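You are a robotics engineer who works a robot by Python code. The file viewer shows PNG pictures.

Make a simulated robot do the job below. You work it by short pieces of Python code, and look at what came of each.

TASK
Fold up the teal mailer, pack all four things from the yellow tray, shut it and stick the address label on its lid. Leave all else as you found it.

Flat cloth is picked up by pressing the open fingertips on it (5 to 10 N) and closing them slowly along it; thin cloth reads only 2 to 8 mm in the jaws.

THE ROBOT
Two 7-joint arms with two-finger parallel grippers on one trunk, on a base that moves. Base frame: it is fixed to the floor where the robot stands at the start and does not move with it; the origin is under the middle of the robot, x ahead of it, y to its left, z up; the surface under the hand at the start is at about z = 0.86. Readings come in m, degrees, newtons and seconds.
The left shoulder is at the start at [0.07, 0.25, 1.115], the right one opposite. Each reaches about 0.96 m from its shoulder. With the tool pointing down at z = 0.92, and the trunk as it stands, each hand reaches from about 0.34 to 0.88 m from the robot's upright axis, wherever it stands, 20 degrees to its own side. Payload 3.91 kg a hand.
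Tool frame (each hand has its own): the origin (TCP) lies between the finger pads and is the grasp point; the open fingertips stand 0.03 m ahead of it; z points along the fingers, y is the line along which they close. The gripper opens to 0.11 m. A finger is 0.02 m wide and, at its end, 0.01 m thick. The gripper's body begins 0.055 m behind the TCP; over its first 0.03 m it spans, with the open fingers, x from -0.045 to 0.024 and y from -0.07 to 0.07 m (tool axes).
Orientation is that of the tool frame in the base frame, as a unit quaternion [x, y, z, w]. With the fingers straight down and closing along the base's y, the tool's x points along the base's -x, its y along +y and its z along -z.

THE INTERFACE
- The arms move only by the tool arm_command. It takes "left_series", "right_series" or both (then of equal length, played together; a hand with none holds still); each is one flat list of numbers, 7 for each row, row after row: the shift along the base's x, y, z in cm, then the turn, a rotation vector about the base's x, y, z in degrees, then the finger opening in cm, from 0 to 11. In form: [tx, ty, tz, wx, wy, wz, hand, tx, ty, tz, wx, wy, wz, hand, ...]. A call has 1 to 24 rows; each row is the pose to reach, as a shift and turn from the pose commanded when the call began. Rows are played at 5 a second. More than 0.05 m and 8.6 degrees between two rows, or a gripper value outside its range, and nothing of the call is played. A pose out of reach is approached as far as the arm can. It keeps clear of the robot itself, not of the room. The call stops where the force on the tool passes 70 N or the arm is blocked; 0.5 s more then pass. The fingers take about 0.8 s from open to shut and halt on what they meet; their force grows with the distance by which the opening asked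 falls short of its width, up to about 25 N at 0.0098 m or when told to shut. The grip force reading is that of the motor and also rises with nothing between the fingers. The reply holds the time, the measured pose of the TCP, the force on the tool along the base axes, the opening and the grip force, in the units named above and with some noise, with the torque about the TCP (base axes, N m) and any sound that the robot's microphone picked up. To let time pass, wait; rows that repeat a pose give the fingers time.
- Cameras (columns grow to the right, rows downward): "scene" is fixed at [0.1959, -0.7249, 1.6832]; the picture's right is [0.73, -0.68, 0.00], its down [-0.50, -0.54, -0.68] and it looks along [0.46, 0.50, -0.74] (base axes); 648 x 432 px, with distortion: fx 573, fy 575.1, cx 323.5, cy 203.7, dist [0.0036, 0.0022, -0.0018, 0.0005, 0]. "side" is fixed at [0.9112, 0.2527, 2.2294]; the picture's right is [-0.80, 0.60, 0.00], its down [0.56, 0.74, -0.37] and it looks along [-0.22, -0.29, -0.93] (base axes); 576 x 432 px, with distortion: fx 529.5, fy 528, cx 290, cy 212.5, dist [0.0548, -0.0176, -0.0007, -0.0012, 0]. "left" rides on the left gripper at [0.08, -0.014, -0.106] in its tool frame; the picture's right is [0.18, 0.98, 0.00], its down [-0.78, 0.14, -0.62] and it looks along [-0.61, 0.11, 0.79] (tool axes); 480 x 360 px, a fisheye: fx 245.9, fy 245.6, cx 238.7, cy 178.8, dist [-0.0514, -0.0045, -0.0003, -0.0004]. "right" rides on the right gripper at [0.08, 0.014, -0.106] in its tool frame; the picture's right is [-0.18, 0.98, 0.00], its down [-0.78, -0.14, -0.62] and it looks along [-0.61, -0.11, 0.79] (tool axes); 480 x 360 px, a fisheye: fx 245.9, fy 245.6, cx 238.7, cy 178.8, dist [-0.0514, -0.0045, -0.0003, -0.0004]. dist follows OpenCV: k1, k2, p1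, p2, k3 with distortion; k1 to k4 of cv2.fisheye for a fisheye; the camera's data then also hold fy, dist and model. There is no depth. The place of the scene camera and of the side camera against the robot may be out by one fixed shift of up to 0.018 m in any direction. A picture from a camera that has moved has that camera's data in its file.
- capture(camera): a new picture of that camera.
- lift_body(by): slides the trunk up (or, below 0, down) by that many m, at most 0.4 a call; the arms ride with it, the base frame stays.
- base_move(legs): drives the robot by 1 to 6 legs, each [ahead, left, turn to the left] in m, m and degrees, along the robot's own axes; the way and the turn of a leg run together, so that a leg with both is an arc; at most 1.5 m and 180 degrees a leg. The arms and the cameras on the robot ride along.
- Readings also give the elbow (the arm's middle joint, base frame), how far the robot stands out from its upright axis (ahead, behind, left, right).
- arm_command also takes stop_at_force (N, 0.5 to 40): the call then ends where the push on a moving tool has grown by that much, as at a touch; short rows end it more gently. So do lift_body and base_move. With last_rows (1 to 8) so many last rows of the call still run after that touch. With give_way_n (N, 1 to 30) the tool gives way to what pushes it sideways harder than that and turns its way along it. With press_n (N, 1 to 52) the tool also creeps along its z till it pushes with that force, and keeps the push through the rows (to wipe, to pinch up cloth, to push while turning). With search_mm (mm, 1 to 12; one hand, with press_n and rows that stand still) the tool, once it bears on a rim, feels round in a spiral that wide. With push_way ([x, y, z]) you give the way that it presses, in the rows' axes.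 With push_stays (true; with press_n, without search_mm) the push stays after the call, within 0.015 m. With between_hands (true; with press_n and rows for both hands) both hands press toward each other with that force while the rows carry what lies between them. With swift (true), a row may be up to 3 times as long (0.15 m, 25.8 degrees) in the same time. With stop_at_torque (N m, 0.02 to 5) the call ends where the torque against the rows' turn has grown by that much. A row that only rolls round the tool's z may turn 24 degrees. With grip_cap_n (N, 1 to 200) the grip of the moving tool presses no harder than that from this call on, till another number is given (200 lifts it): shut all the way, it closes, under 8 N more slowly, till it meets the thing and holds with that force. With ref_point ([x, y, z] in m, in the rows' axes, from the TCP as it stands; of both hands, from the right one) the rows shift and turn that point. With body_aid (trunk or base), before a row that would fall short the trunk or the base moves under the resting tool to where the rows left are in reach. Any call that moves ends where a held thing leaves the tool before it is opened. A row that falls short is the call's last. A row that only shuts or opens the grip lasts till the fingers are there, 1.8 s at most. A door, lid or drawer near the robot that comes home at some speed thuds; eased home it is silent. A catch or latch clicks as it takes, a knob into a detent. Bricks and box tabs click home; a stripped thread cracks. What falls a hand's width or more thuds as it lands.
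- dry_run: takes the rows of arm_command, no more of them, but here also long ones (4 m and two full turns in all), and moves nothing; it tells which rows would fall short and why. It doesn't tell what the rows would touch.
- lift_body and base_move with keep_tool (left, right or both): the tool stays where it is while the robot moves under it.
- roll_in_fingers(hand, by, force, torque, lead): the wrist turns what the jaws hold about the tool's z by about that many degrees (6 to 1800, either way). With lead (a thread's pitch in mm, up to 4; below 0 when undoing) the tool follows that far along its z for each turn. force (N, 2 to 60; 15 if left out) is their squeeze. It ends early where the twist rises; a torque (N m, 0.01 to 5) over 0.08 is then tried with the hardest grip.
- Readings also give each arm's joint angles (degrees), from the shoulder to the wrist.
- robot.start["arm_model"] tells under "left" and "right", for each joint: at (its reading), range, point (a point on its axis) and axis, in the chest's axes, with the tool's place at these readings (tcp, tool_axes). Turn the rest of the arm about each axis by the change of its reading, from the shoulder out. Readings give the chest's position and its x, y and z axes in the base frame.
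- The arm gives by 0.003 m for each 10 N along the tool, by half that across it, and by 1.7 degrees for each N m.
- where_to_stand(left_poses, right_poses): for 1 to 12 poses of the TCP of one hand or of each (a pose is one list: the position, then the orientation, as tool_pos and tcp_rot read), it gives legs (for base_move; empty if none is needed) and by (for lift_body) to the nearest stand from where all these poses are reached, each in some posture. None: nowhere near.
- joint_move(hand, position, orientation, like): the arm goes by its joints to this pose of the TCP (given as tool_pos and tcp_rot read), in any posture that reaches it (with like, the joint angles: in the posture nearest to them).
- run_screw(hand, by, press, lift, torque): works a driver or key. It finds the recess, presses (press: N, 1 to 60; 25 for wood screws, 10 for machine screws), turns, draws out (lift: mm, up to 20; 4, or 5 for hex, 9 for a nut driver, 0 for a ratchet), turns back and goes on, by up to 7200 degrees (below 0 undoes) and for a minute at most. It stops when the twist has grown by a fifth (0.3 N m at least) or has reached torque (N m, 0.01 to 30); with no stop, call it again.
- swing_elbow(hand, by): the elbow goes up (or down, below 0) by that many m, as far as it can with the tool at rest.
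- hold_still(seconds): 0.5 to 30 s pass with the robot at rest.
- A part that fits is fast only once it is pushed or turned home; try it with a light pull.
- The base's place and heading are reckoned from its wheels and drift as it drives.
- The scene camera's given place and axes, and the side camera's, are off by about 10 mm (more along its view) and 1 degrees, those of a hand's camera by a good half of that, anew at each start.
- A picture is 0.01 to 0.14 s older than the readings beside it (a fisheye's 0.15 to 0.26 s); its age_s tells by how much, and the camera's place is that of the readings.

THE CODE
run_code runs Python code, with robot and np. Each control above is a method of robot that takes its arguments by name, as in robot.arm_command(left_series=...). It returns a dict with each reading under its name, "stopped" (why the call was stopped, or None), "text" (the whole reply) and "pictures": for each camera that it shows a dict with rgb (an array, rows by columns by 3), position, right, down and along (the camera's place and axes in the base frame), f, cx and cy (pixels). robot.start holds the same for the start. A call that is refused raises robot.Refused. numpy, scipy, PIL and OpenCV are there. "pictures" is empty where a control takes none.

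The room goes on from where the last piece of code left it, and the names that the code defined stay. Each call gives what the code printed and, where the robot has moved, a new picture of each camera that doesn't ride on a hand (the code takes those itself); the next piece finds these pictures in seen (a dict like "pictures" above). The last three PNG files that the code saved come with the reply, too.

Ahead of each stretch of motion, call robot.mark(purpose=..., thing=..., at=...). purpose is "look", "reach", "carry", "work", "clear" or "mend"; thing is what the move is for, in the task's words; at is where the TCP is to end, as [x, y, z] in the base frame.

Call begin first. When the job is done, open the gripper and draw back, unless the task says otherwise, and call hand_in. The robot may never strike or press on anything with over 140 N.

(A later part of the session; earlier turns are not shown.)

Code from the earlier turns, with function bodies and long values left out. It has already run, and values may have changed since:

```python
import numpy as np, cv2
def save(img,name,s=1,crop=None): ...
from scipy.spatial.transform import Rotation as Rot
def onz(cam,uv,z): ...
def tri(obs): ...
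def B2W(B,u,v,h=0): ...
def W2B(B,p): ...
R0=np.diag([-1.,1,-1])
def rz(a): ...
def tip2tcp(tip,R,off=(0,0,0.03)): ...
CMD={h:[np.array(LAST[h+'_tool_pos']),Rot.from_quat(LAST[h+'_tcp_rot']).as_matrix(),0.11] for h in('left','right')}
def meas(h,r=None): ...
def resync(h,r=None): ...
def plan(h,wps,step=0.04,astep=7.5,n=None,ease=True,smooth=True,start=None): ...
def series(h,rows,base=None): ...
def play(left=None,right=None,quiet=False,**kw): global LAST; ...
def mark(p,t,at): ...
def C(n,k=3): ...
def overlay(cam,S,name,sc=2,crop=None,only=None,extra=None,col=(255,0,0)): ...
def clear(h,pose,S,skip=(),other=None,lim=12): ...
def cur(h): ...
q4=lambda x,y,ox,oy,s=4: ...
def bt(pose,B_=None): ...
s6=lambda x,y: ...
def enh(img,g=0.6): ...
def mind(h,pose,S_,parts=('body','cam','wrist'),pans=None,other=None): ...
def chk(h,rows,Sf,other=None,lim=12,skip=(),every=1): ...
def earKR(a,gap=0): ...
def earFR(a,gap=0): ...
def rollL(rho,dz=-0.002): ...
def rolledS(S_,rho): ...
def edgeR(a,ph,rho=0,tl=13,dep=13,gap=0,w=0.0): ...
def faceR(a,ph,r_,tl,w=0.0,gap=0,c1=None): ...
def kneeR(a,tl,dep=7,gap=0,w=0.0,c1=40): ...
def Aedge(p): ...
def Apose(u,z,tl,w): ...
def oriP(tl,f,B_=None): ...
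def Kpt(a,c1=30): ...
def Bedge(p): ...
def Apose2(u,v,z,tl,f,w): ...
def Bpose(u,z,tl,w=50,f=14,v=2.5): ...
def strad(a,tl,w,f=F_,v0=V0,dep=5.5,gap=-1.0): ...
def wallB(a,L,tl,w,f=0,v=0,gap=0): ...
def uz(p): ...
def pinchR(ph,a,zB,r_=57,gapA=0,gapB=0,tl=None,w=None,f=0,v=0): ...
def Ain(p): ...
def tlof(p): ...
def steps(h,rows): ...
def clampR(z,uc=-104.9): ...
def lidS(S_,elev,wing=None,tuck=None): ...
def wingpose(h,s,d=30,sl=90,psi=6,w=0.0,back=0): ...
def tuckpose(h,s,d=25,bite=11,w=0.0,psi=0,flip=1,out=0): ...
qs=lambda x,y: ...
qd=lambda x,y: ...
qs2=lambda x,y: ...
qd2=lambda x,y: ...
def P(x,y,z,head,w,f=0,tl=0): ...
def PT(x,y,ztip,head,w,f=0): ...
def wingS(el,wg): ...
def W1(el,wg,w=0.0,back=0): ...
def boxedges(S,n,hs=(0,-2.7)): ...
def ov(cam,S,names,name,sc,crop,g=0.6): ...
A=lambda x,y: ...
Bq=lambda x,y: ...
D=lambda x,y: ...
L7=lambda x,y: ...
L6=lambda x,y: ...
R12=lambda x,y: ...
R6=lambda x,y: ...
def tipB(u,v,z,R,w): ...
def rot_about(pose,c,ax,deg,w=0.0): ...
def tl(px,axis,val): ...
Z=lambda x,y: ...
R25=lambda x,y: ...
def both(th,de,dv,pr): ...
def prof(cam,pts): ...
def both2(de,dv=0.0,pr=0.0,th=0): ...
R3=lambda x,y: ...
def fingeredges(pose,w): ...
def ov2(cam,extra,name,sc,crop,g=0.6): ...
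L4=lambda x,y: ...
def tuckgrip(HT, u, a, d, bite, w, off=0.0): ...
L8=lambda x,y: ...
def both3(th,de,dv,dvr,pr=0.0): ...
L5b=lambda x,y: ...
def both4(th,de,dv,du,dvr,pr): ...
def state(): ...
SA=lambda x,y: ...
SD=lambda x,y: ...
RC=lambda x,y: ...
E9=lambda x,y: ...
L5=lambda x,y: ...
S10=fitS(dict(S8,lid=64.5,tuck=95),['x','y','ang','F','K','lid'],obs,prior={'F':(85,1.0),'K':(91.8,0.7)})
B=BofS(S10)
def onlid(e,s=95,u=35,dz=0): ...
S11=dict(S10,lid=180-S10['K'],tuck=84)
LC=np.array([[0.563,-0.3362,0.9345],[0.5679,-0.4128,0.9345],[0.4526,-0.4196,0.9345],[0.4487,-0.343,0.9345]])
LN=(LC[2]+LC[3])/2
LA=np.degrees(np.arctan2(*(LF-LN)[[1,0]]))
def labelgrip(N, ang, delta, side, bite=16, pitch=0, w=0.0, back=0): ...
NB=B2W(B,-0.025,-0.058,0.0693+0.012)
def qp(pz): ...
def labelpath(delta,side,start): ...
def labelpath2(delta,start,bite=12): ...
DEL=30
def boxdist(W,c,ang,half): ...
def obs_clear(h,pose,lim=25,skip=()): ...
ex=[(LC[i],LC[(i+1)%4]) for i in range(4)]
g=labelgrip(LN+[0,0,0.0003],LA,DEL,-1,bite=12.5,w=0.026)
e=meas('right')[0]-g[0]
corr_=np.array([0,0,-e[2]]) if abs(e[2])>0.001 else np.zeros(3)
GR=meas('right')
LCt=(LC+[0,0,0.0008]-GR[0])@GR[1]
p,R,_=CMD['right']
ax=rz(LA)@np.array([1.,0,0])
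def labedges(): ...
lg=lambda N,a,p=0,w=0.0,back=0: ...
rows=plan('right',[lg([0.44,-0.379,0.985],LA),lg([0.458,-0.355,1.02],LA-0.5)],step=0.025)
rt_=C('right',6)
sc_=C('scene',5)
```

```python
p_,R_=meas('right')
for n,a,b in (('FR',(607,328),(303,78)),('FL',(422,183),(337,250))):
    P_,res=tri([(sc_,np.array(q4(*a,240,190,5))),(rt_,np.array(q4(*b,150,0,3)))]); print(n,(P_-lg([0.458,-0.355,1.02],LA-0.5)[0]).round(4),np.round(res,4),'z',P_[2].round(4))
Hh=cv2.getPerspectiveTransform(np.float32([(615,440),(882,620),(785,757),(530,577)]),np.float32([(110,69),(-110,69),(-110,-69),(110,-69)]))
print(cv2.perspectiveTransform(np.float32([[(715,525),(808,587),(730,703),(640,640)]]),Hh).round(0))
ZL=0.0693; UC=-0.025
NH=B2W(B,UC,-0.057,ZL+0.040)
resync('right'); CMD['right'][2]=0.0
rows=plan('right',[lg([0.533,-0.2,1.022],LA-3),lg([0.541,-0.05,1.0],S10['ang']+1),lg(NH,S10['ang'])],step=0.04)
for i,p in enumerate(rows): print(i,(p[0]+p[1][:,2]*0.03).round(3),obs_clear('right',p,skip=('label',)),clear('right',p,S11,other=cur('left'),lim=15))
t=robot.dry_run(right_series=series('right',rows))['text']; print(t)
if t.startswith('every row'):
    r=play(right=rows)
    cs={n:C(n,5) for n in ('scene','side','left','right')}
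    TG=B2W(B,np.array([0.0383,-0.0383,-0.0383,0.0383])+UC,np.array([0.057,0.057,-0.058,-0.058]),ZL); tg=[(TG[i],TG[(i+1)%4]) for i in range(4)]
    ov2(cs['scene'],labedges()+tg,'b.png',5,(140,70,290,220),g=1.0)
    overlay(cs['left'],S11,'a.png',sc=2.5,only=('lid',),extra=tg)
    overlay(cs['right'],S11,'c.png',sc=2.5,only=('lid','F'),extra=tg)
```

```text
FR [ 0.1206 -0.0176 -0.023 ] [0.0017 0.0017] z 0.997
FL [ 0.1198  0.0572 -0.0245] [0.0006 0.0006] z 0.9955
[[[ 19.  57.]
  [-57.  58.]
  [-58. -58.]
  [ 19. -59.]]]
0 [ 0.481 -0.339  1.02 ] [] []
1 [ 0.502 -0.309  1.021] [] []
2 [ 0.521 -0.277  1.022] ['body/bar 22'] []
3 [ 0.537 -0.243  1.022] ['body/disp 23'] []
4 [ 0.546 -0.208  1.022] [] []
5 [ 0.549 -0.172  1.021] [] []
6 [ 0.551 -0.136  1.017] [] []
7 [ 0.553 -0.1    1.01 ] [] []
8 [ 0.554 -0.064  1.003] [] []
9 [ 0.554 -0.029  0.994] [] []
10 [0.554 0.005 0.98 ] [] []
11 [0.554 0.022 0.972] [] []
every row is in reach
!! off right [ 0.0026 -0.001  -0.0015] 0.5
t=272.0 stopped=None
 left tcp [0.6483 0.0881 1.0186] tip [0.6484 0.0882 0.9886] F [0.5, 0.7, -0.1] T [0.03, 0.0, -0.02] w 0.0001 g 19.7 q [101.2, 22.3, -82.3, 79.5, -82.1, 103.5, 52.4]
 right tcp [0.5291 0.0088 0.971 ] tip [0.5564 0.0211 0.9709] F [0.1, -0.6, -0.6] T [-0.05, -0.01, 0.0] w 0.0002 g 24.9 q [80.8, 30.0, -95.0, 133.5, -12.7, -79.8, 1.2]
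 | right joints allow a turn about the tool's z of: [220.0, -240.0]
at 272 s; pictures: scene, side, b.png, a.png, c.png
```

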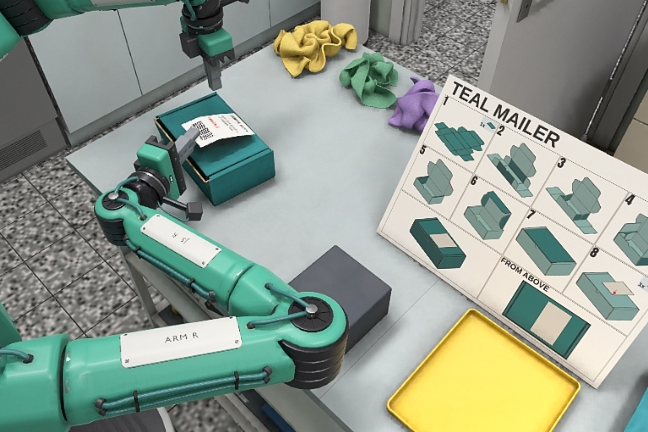

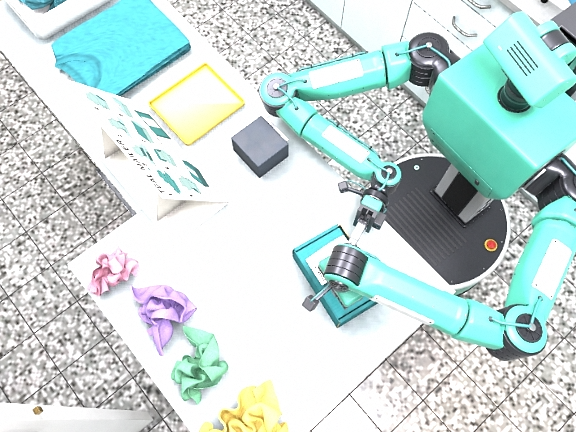

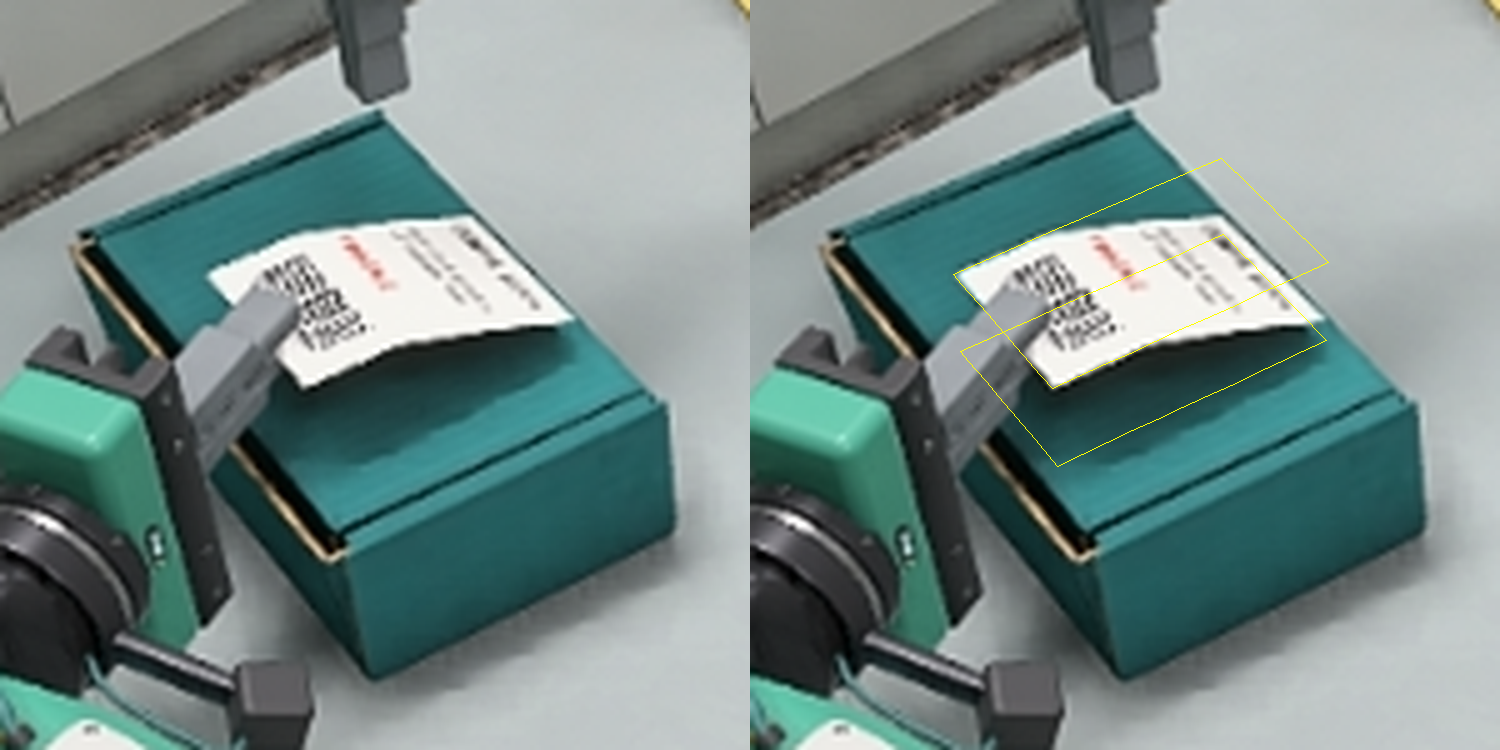

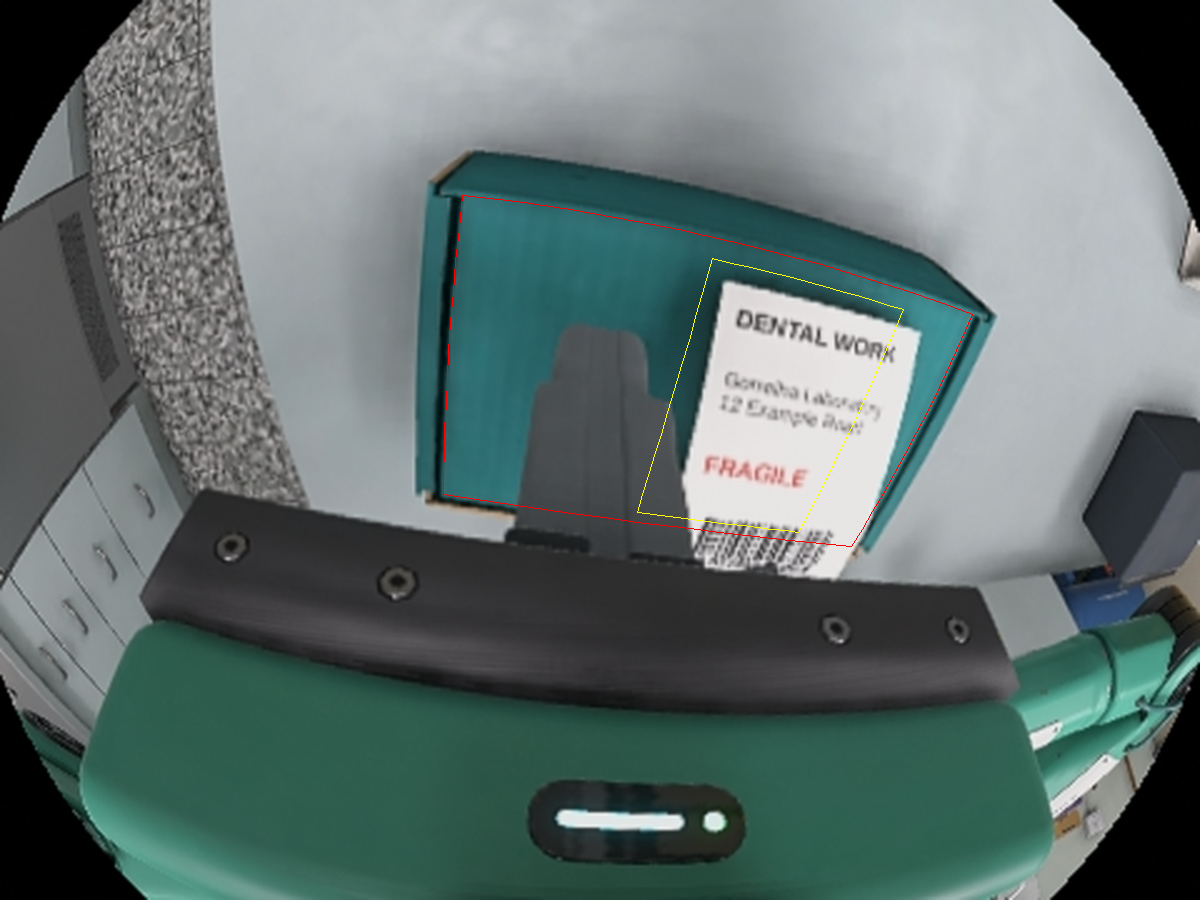

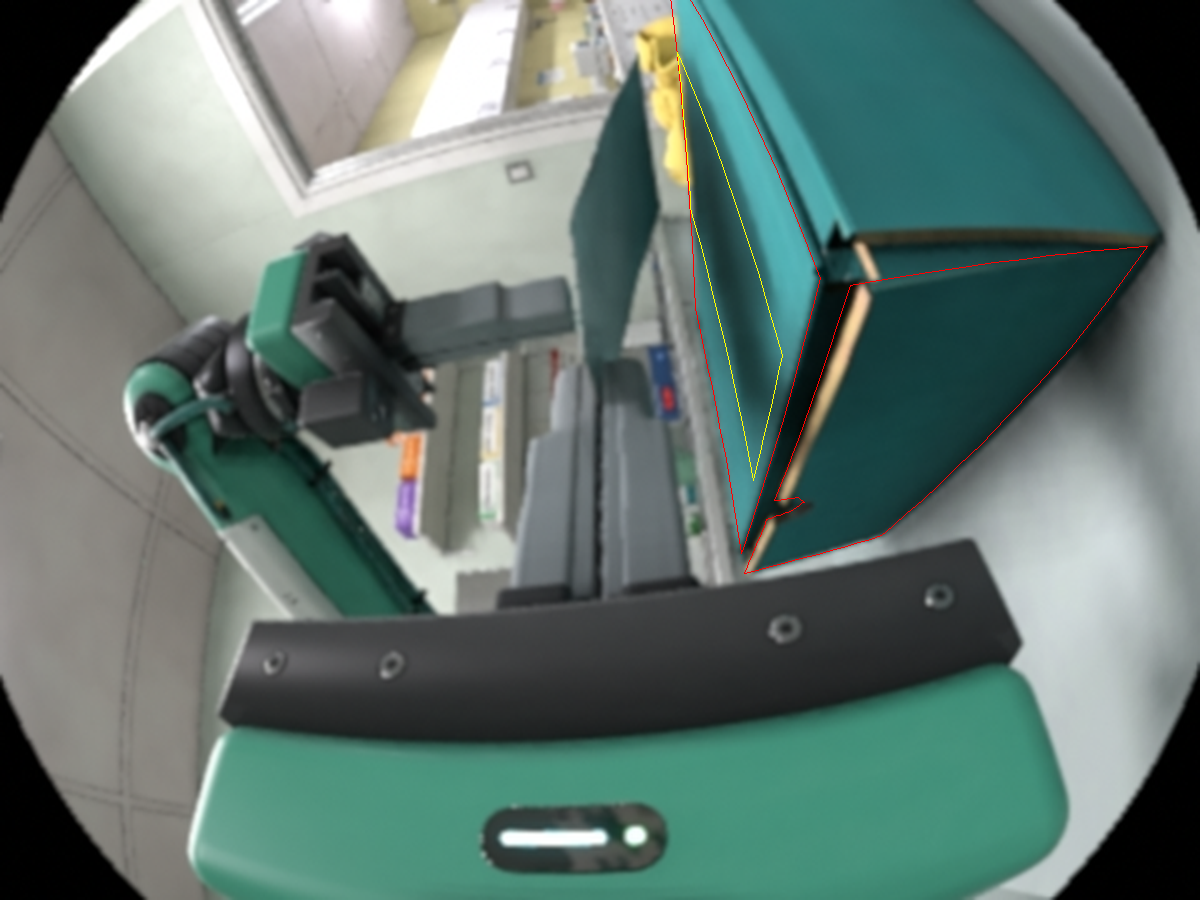

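```python
S5_=lambda x,y:np.array(q4(x,y,140,70,5)); H25=lambda x,y:np.array(q4(x,y,0,0,2.5))
sc_,lf_,rt_=cs['scene'],cs['left'],cs['right']
pts={}
for n,o in dict(FL=[(sc_,S5_(470,214)),(lf_,H25(724,279)),(rt_,H25(659,212))],FR=[(sc_,S5_(574,322)),(lf_,H25(921,330)),(rt_,H25(638,62))],
                H1R=[(sc_,S5_(402,347)),(rt_,H25(570,225))],
                lidBL=[(sc_,S5_(385,122)),(lf_,H25(460,196))],lidBR=[(sc_,S5_(642,390)),(lf_,H25(974,316))],lidFR=[(sc_,S5_(338,528)),(rt_,H25(822,272))]).items():
    P_,res=tri(o); pts[n]=P_; print(n,(W2B(B,P_)*1000).round(1),np.round(np.array(res)*1000,1))
p_,R_=meas('right'); print('near corners by hand',(W2B(B,LCt[2:]@R_.T+p_)*1000).round(1))
print('near corners scene',[(W2B(B,onz(sc_,S5_(*q),p_[2]).reshape(-1))*1000).round(1) for q in ((303,390),(206,272))])
```

```text
FL [11.  55.3 82.2] [0.3 0.2 0.2]
FR [-64.8  55.1  81.9] [1.4 0.8 1.9]
H1R [-66.2 -16.  107.5] [1.4 1.4]
lidBL [97.4 64.1 68.5] [0.1 0.1]
lidBR [-98.8  63.5  67. ] [0.1 0.1]
lidFR [-96.6 -63.5  68. ] [0.2 0.2]
near corners by hand [[-65.9 -54.6 107.5]
 [ 10.8 -54.6 107.1]]
near corners scene [array([-67. , -54.8, 107.8]), array([ 10.4, -53.4, 107.8])]
at 272 s; pictures: none, as the robot has not moved
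```

```python
resync('right'); resync('left'); CMD['right'][2]=0.0; CMD['left'][2]=0.0
p_,R_=meas('right'); Nn=(LCt[2]+LCt[3])/2
def held(u,v,z,pitch,w=0.0):
    R=Rot.from_rotvec(B['u']*np.radians(pitch)).as_matrix()@R_
    return (B2W(B,u/1000,v/1000,z/1000)-R@Nn,R,w)
print((held(-27.5,-54.6,107.3,0)[0]-p_).round(4),(held(0,0,0,5)[1][:,2]).round(3))
rowsR=[held(-24,-54,104.5,0),held(-21,-53,99.5,0.3),held(-20,-53,95,0.8),held(-20,-54.5,90.5,2.2),held(-20,-55.5,87.5,3.5),held(-20,-56,86.3,4)]
print([clear('right',p,S11,lim=6) for p in rowsR[-3:]])
Rd=rz(180+S10['ang'])@R0
rowsL=plan('left',[tipB(5,42,116,Rd,0.0),tipB(-20,42,92,Rd,0.0)],step=0.025,n=6)
print(len(rowsL),clear('left',rowsL[-1],S11,other=rowsR[-1]))
r=play(left=rowsL,right=rowsR)
cs={n:C(n,5) for n in ('scene','left','right')}
TG=B2W(B,np.array([0.0383,-0.0383,-0.0383,0.0383])-0.02,np.array([0.0575,0.0575,-0.0575,-0.0575]),ZL); tg=[(TG[i],TG[(i+1)%4]) for i in range(4)]
ov2(cs['scene'],tg,'b.png',5,(140,70,290,220),g=1.0)
overlay(cs['left'],S11,'a.png',sc=2.5,only=('lid',),extra=tg)
save(enh(cs['right']['rgb'],0.8),'c.png',4,crop=(160,0,400,250))
```

```text
[0. 0. 0.] [ 0.908  0.412 -0.078]
[['fin+/lid 3', 'fin+/tuck 6'], ['tip+/lid 6', 'fin+/F 4', 'fin+/lid 0', 'fin+/tuck 3'], ['tip+/lid 4', 'fin+/F 3', 'fin+/lid 0', 'fin+/tuck 2']]
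6 []
t=273.6 stopped=None
 left tcp [0.639  0.0157 0.9845] tip [0.6388 0.0156 0.9545] F [0.6, 0.2, -0.3] T [-0.02, 0.02, 0.0] w 0.0001 g 19.9 q [98.8, 15.0, -83.5, 77.8, -83.4, 100.3, 57.8]
 right tcp [0.5273 0.0169 0.9522] tip [0.5547 0.029  0.9504] F [0.3, 0.9, 0.2] T [0.03, -0.01, 0.01] w 0.0002 g 25.1 q [78.9, 28.3, -94.7, 132.5, -10.8, -80.9, 1.7]
 | left joints allow a turn about the tool's z of: [230.0, -110.0]
 | right joints allow a turn about the tool's z of: [210.0, -240.0]
at 274 s; pictures: scene, side, b.png, a.png, c.png
```

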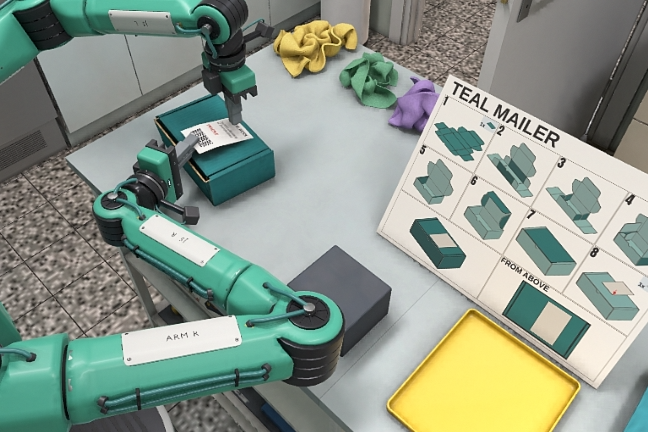

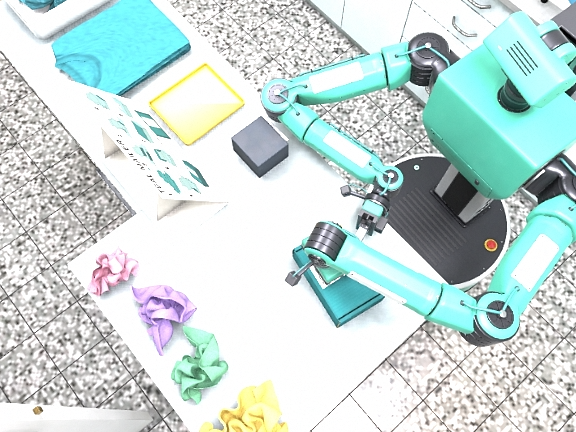

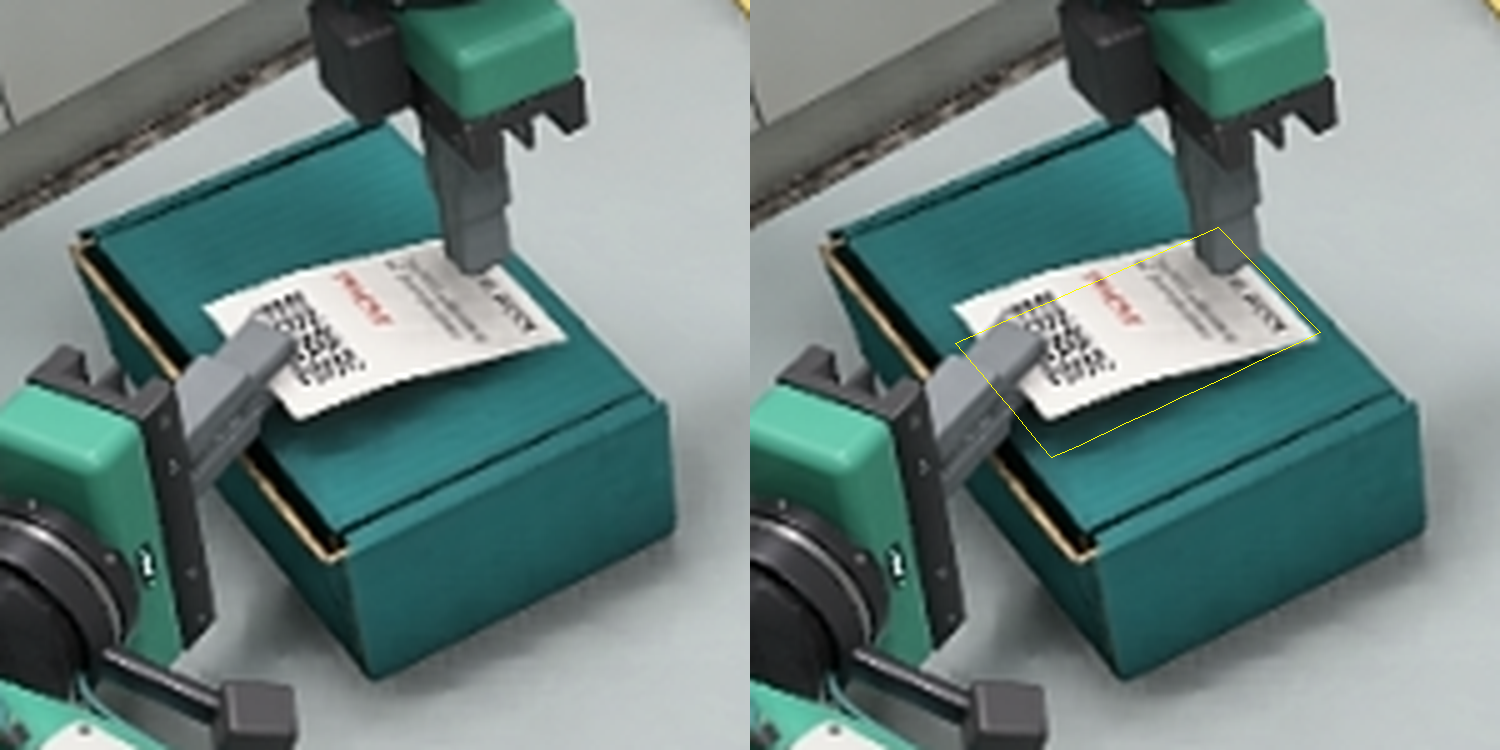

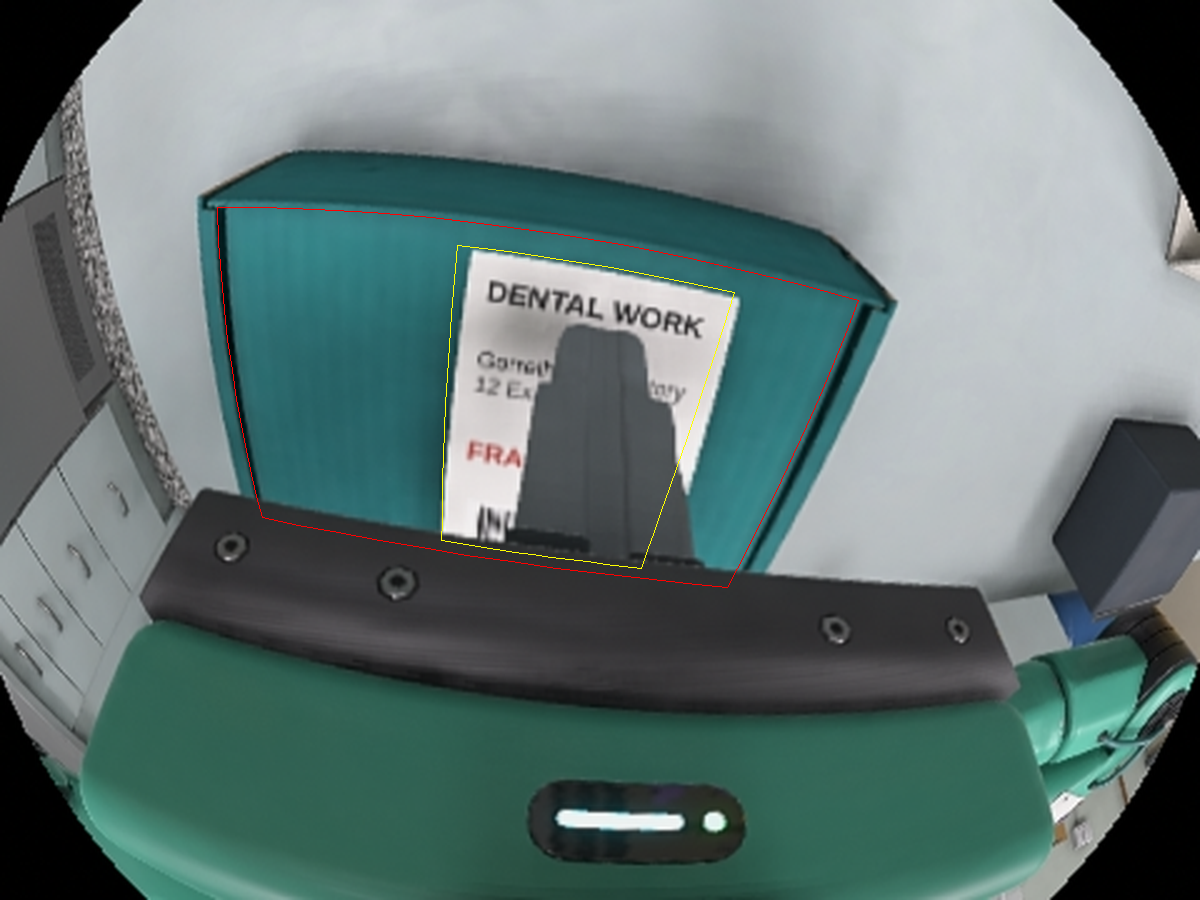

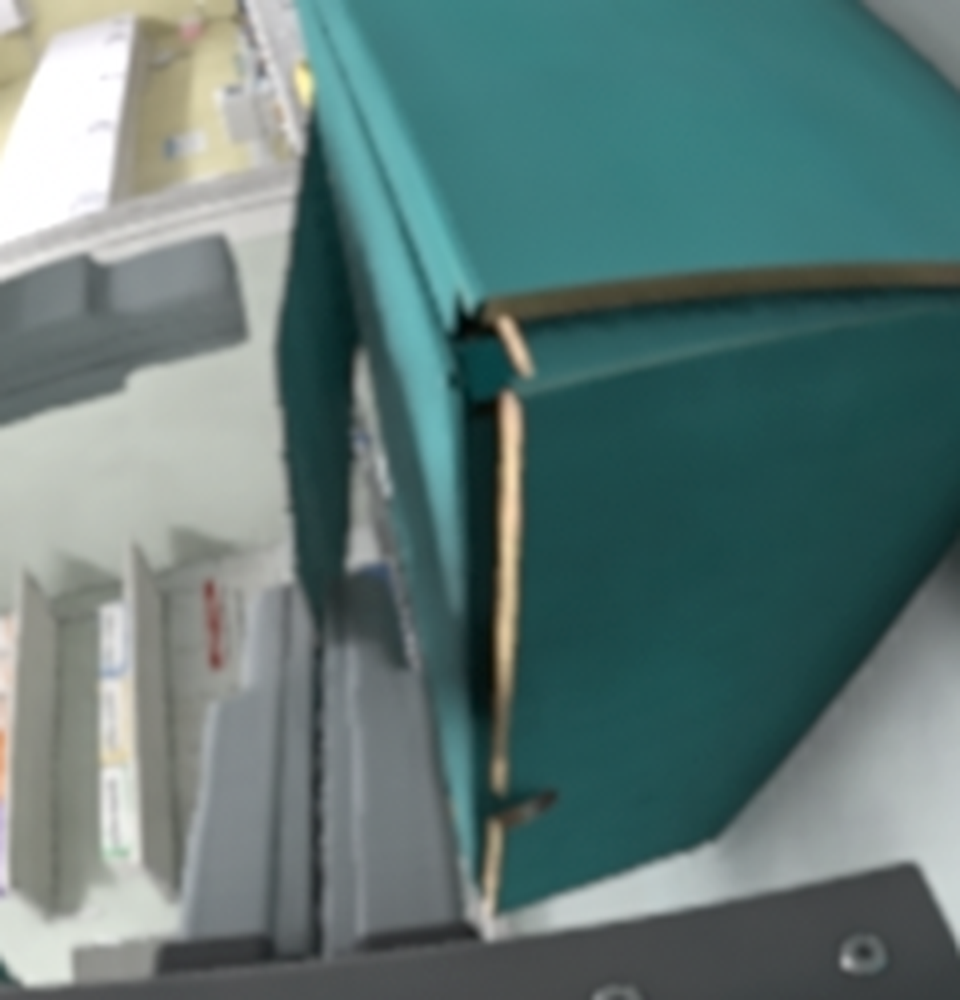

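```python
resync('left')
rowsL=[tipB(-21,43,z,Rd,0.0) for z in (83,75,70.5,67.5,66,66)]
p,R,_=CMD['right']
rowsR=[(p+B['v']*dv+np.array([0,0,dz]),R,0.0) for dv,dz in ((0,0),(0.0005,-0.0007),(0.001,-0.0015),(0.001,-0.0015),(0.001,-0.0015),(0.001,-0.0015))]
mark('work','address label: press it on the lid',rowsL[-1][0])
r=play(left=rowsL,right=rowsR)
print(bt(cur('left')))
cs={n:C(n,5) for n in ('scene','left','right')}
ov2(cs['scene'],tg,'b.png',5,(140,70,290,220),g=1.0)
overlay(cs['left'],S11,'a.png',sc=2.5,only=('lid',),extra=tg)
save(enh(cs['right']['rgb'],0.8),'c.png',4,crop=(160,0,400,250))
```

```text
t=274.9 stopped=None
 left tcp [0.6401 0.0163 0.9613] tip [0.6402 0.0164 0.9313] F [0.5, 0.7, 6.5] T [0.02, 0.04, 0.01] w 0.0001 g 19.5 q [97.3, 15.2, -84.5, 78.5, -85.0, 98.7, 57.9]
 right tcp [0.5296 0.0175 0.9516] tip [0.557  0.0296 0.9498] F [1.3, 0.0, -0.1] T [0.1, 0.01, -0.04] w 0.0002 g 24.9 q [78.7, 28.4, -94.8, 132.2, -11.1, -80.5, 1.9]
 | left joints allow a turn about the tool's z of: [230.0, -110.0]
 | right joints allow a turn about the tool's z of: [220.0, -240.0]
[-21.  43.  68.]
at 275 s; pictures: scene, side, b.png, a.png, c.png
```

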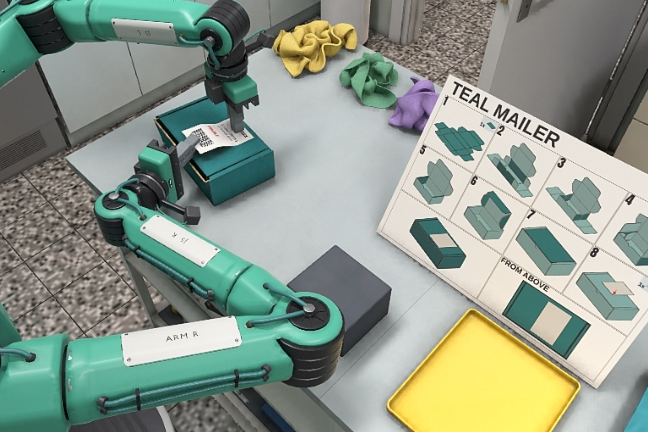

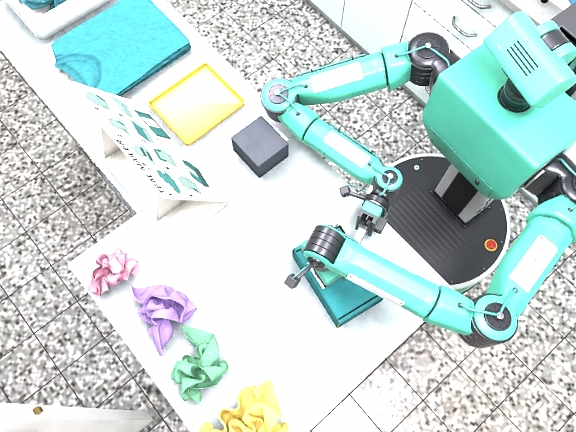

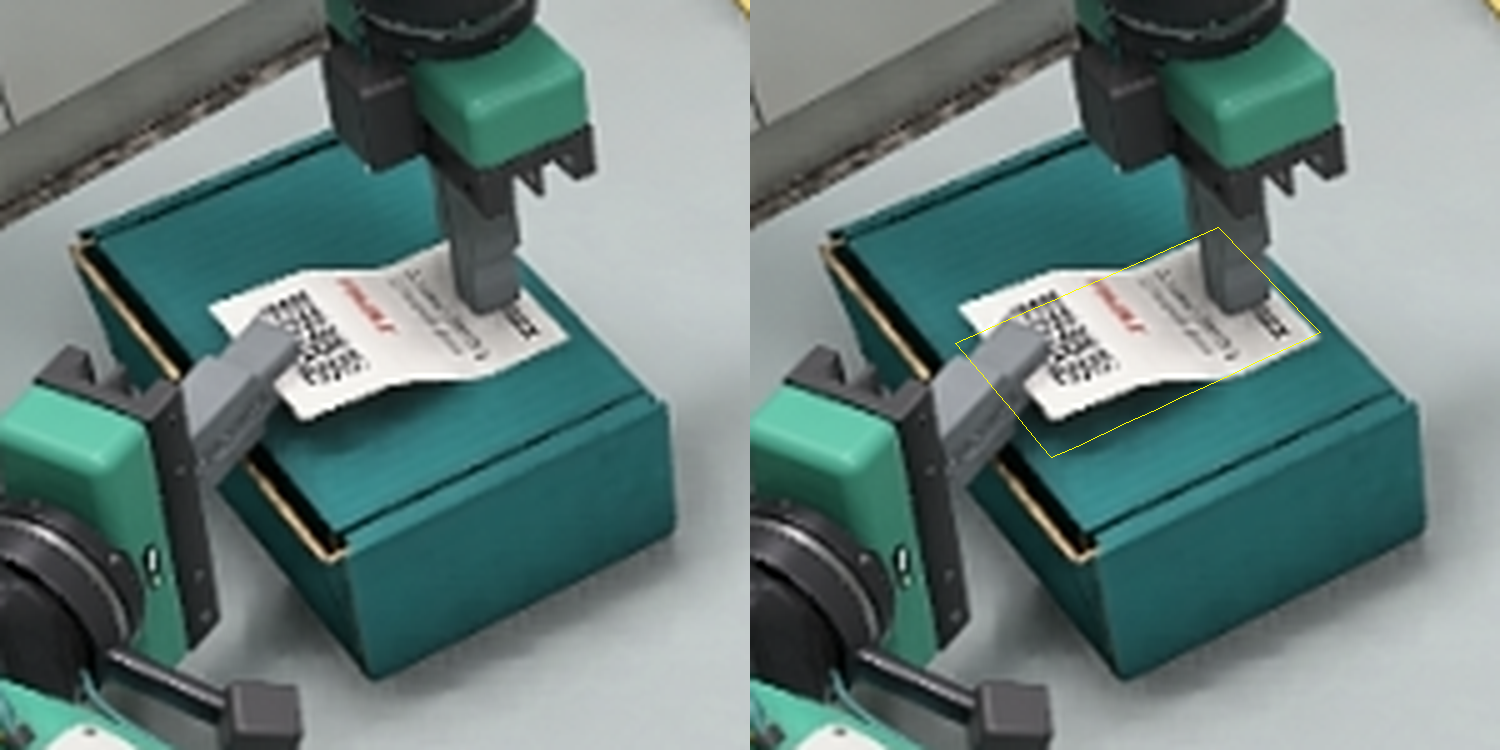

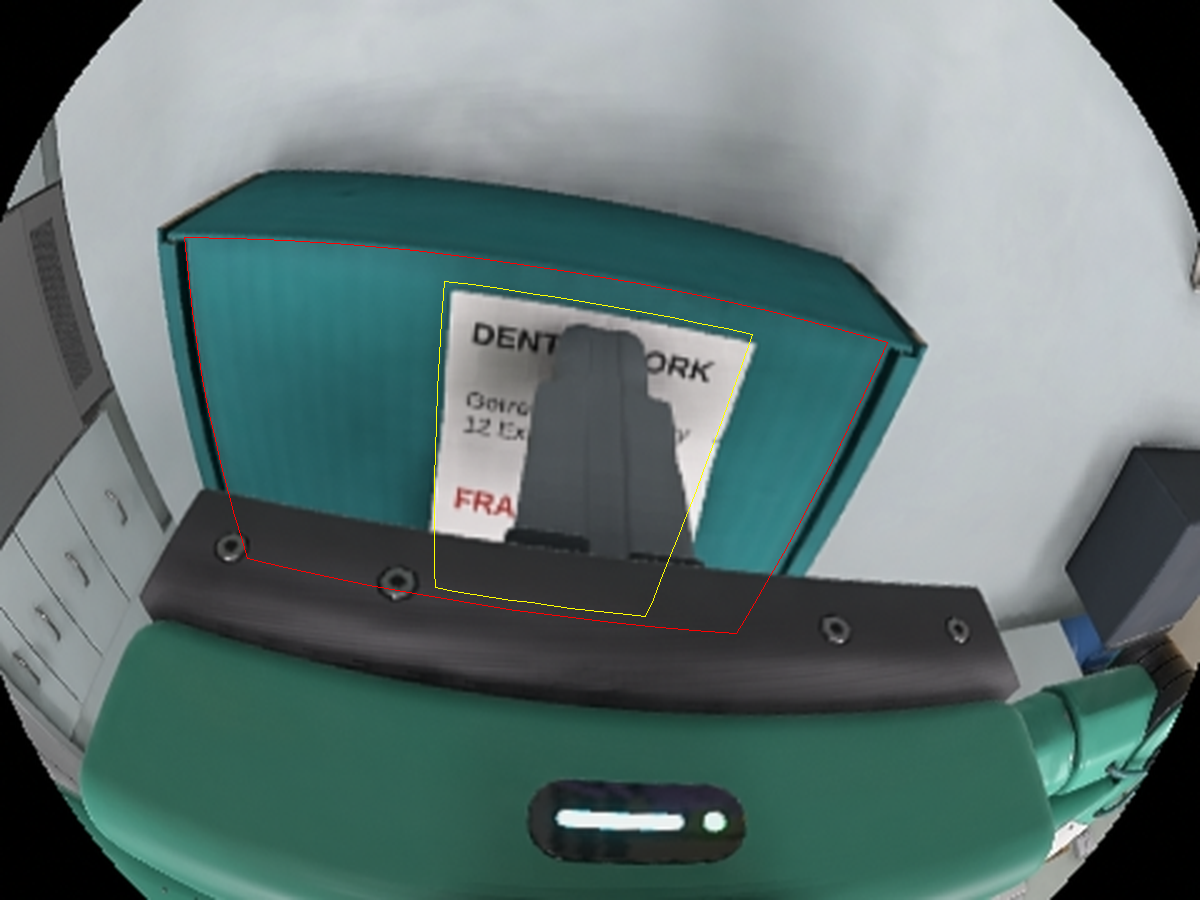

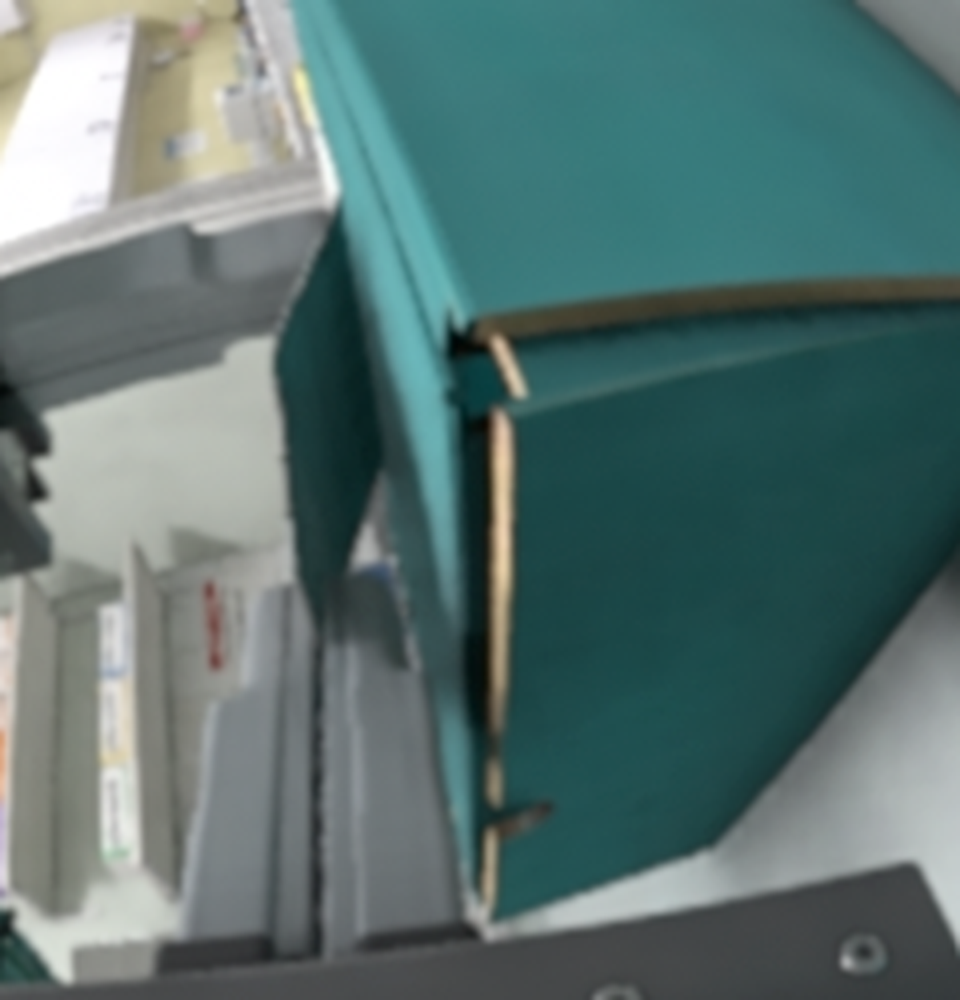

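```python
resync('right'); p,R,_=CMD['right']; z_=R[:,2]; zh=z_.copy()
o0=(p+np.array([0,0,0.006]),R,0.014)
def pitched(deg): return Rot.from_rotvec(np.cross([0,0,1.],z_)/np.linalg.norm(np.cross([0,0,1.],z_))*np.radians(deg)).as_matrix()@R
def tipW(x,y,z,R,w): return (tip2tcp(np.array([x,y,z]),R),R,w)
print(pitched(20)[:,2])
o1=(o0[0]-z_*0.012,R,0.014); o2=(o0[0]-z_*0.030,R,0.014)
rest=plan('right',[(o0[0]-z_*0.043+np.array([0,-0.006,0.012]),pitched(3),0.02),tipW(0.525,-0.07,1.0,pitched(16),0.04),tipW(0.55,-0.19,1.04,pitched(28),0.06)],step=0.04,start=o2)
rowsR=[o0,o1,o2]+[(a,b,0.014 if i<2 else 0.06) for i,(a,b,c) in enumerate(rest)]
for i,q in enumerate(rowsR): print(i,(q[0]+q[1][:,2]*0.03).round(3),obs_clear('right',q,skip=('label',)),clear('right',q,S11,other=cur('left'),lim=10))
t=robot.dry_run(right_series=series('right',rowsR))['text']; print(t)
if t.startswith('every row'):
    mark('clear','address label: let go',rowsR[-1][0])
    r=play(right=rowsR)
    cs={n:C(n,5) for n in ('scene','left','right')}
    ov2(cs['scene'],tg,'b.png',5,(140,70,290,220),g=1.0)
    overlay(cs['left'],S11,'a.png',sc=2.5,only=('lid',),extra=tg)
    save(cs['right']['rgb'],'c.png',2.5)
```

```text
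[ 0.83960868  0.36983822 -0.39784037]
0 [0.557 0.03  0.956] [] ['tip+/lid 4', 'tip+/tuck 9', 'fin+/F 3', 'fin+/lid 0', 'fin+/tuck 2']
1 [0.546 0.025 0.957] [] ['tip+/F 10', 'tip+/lid 5', 'tip+/tuck 9', 'fin+/F 3', 'fin+/lid 3', 'fin+/tuck 2']
2 [0.53  0.018 0.958] [] ['tip+/F 10', 'tip+/lid 6', 'tip+/tuck 9', 'fin+/F 9']
3 [0.518 0.007 0.968] [] []
4 [ 0.52  -0.027  0.985] [] []
5 [ 0.524 -0.063  0.998] [] []
6 [ 0.529 -0.099  1.011] [] []
7 [ 0.537 -0.135  1.024] [] []
8 [ 0.545 -0.172  1.035] [] []
9 [ 0.55 -0.19  1.04] [] []
every row is in reach
t=277.4 stopped=None
 left tcp [0.6398 0.0158 0.9609] tip [0.6398 0.016  0.9309] F [0.2, 0.9, 5.6] T [0.0, 0.07, 0.0] w 0.0001 g 20.1 q [97.1, 15.2, -84.6, 78.5, -85.0, 98.6, 57.8]
 right tcp [ 0.5243 -0.2011  1.0541] tip [ 0.5476 -0.1906  1.0384] F [0.3, 0.3, -0.3] T [-0.04, -0.02, -0.01] w 0.0605 g 0.1 q [100.4, 66.1, -79.7, 136.8, 61.3, -62.3, -31.8]
 | right joints allow a turn about the tool's z of: [210.0, -140.0]
at 277 s; pictures: scene, side, b.png, a.png, c.png
```

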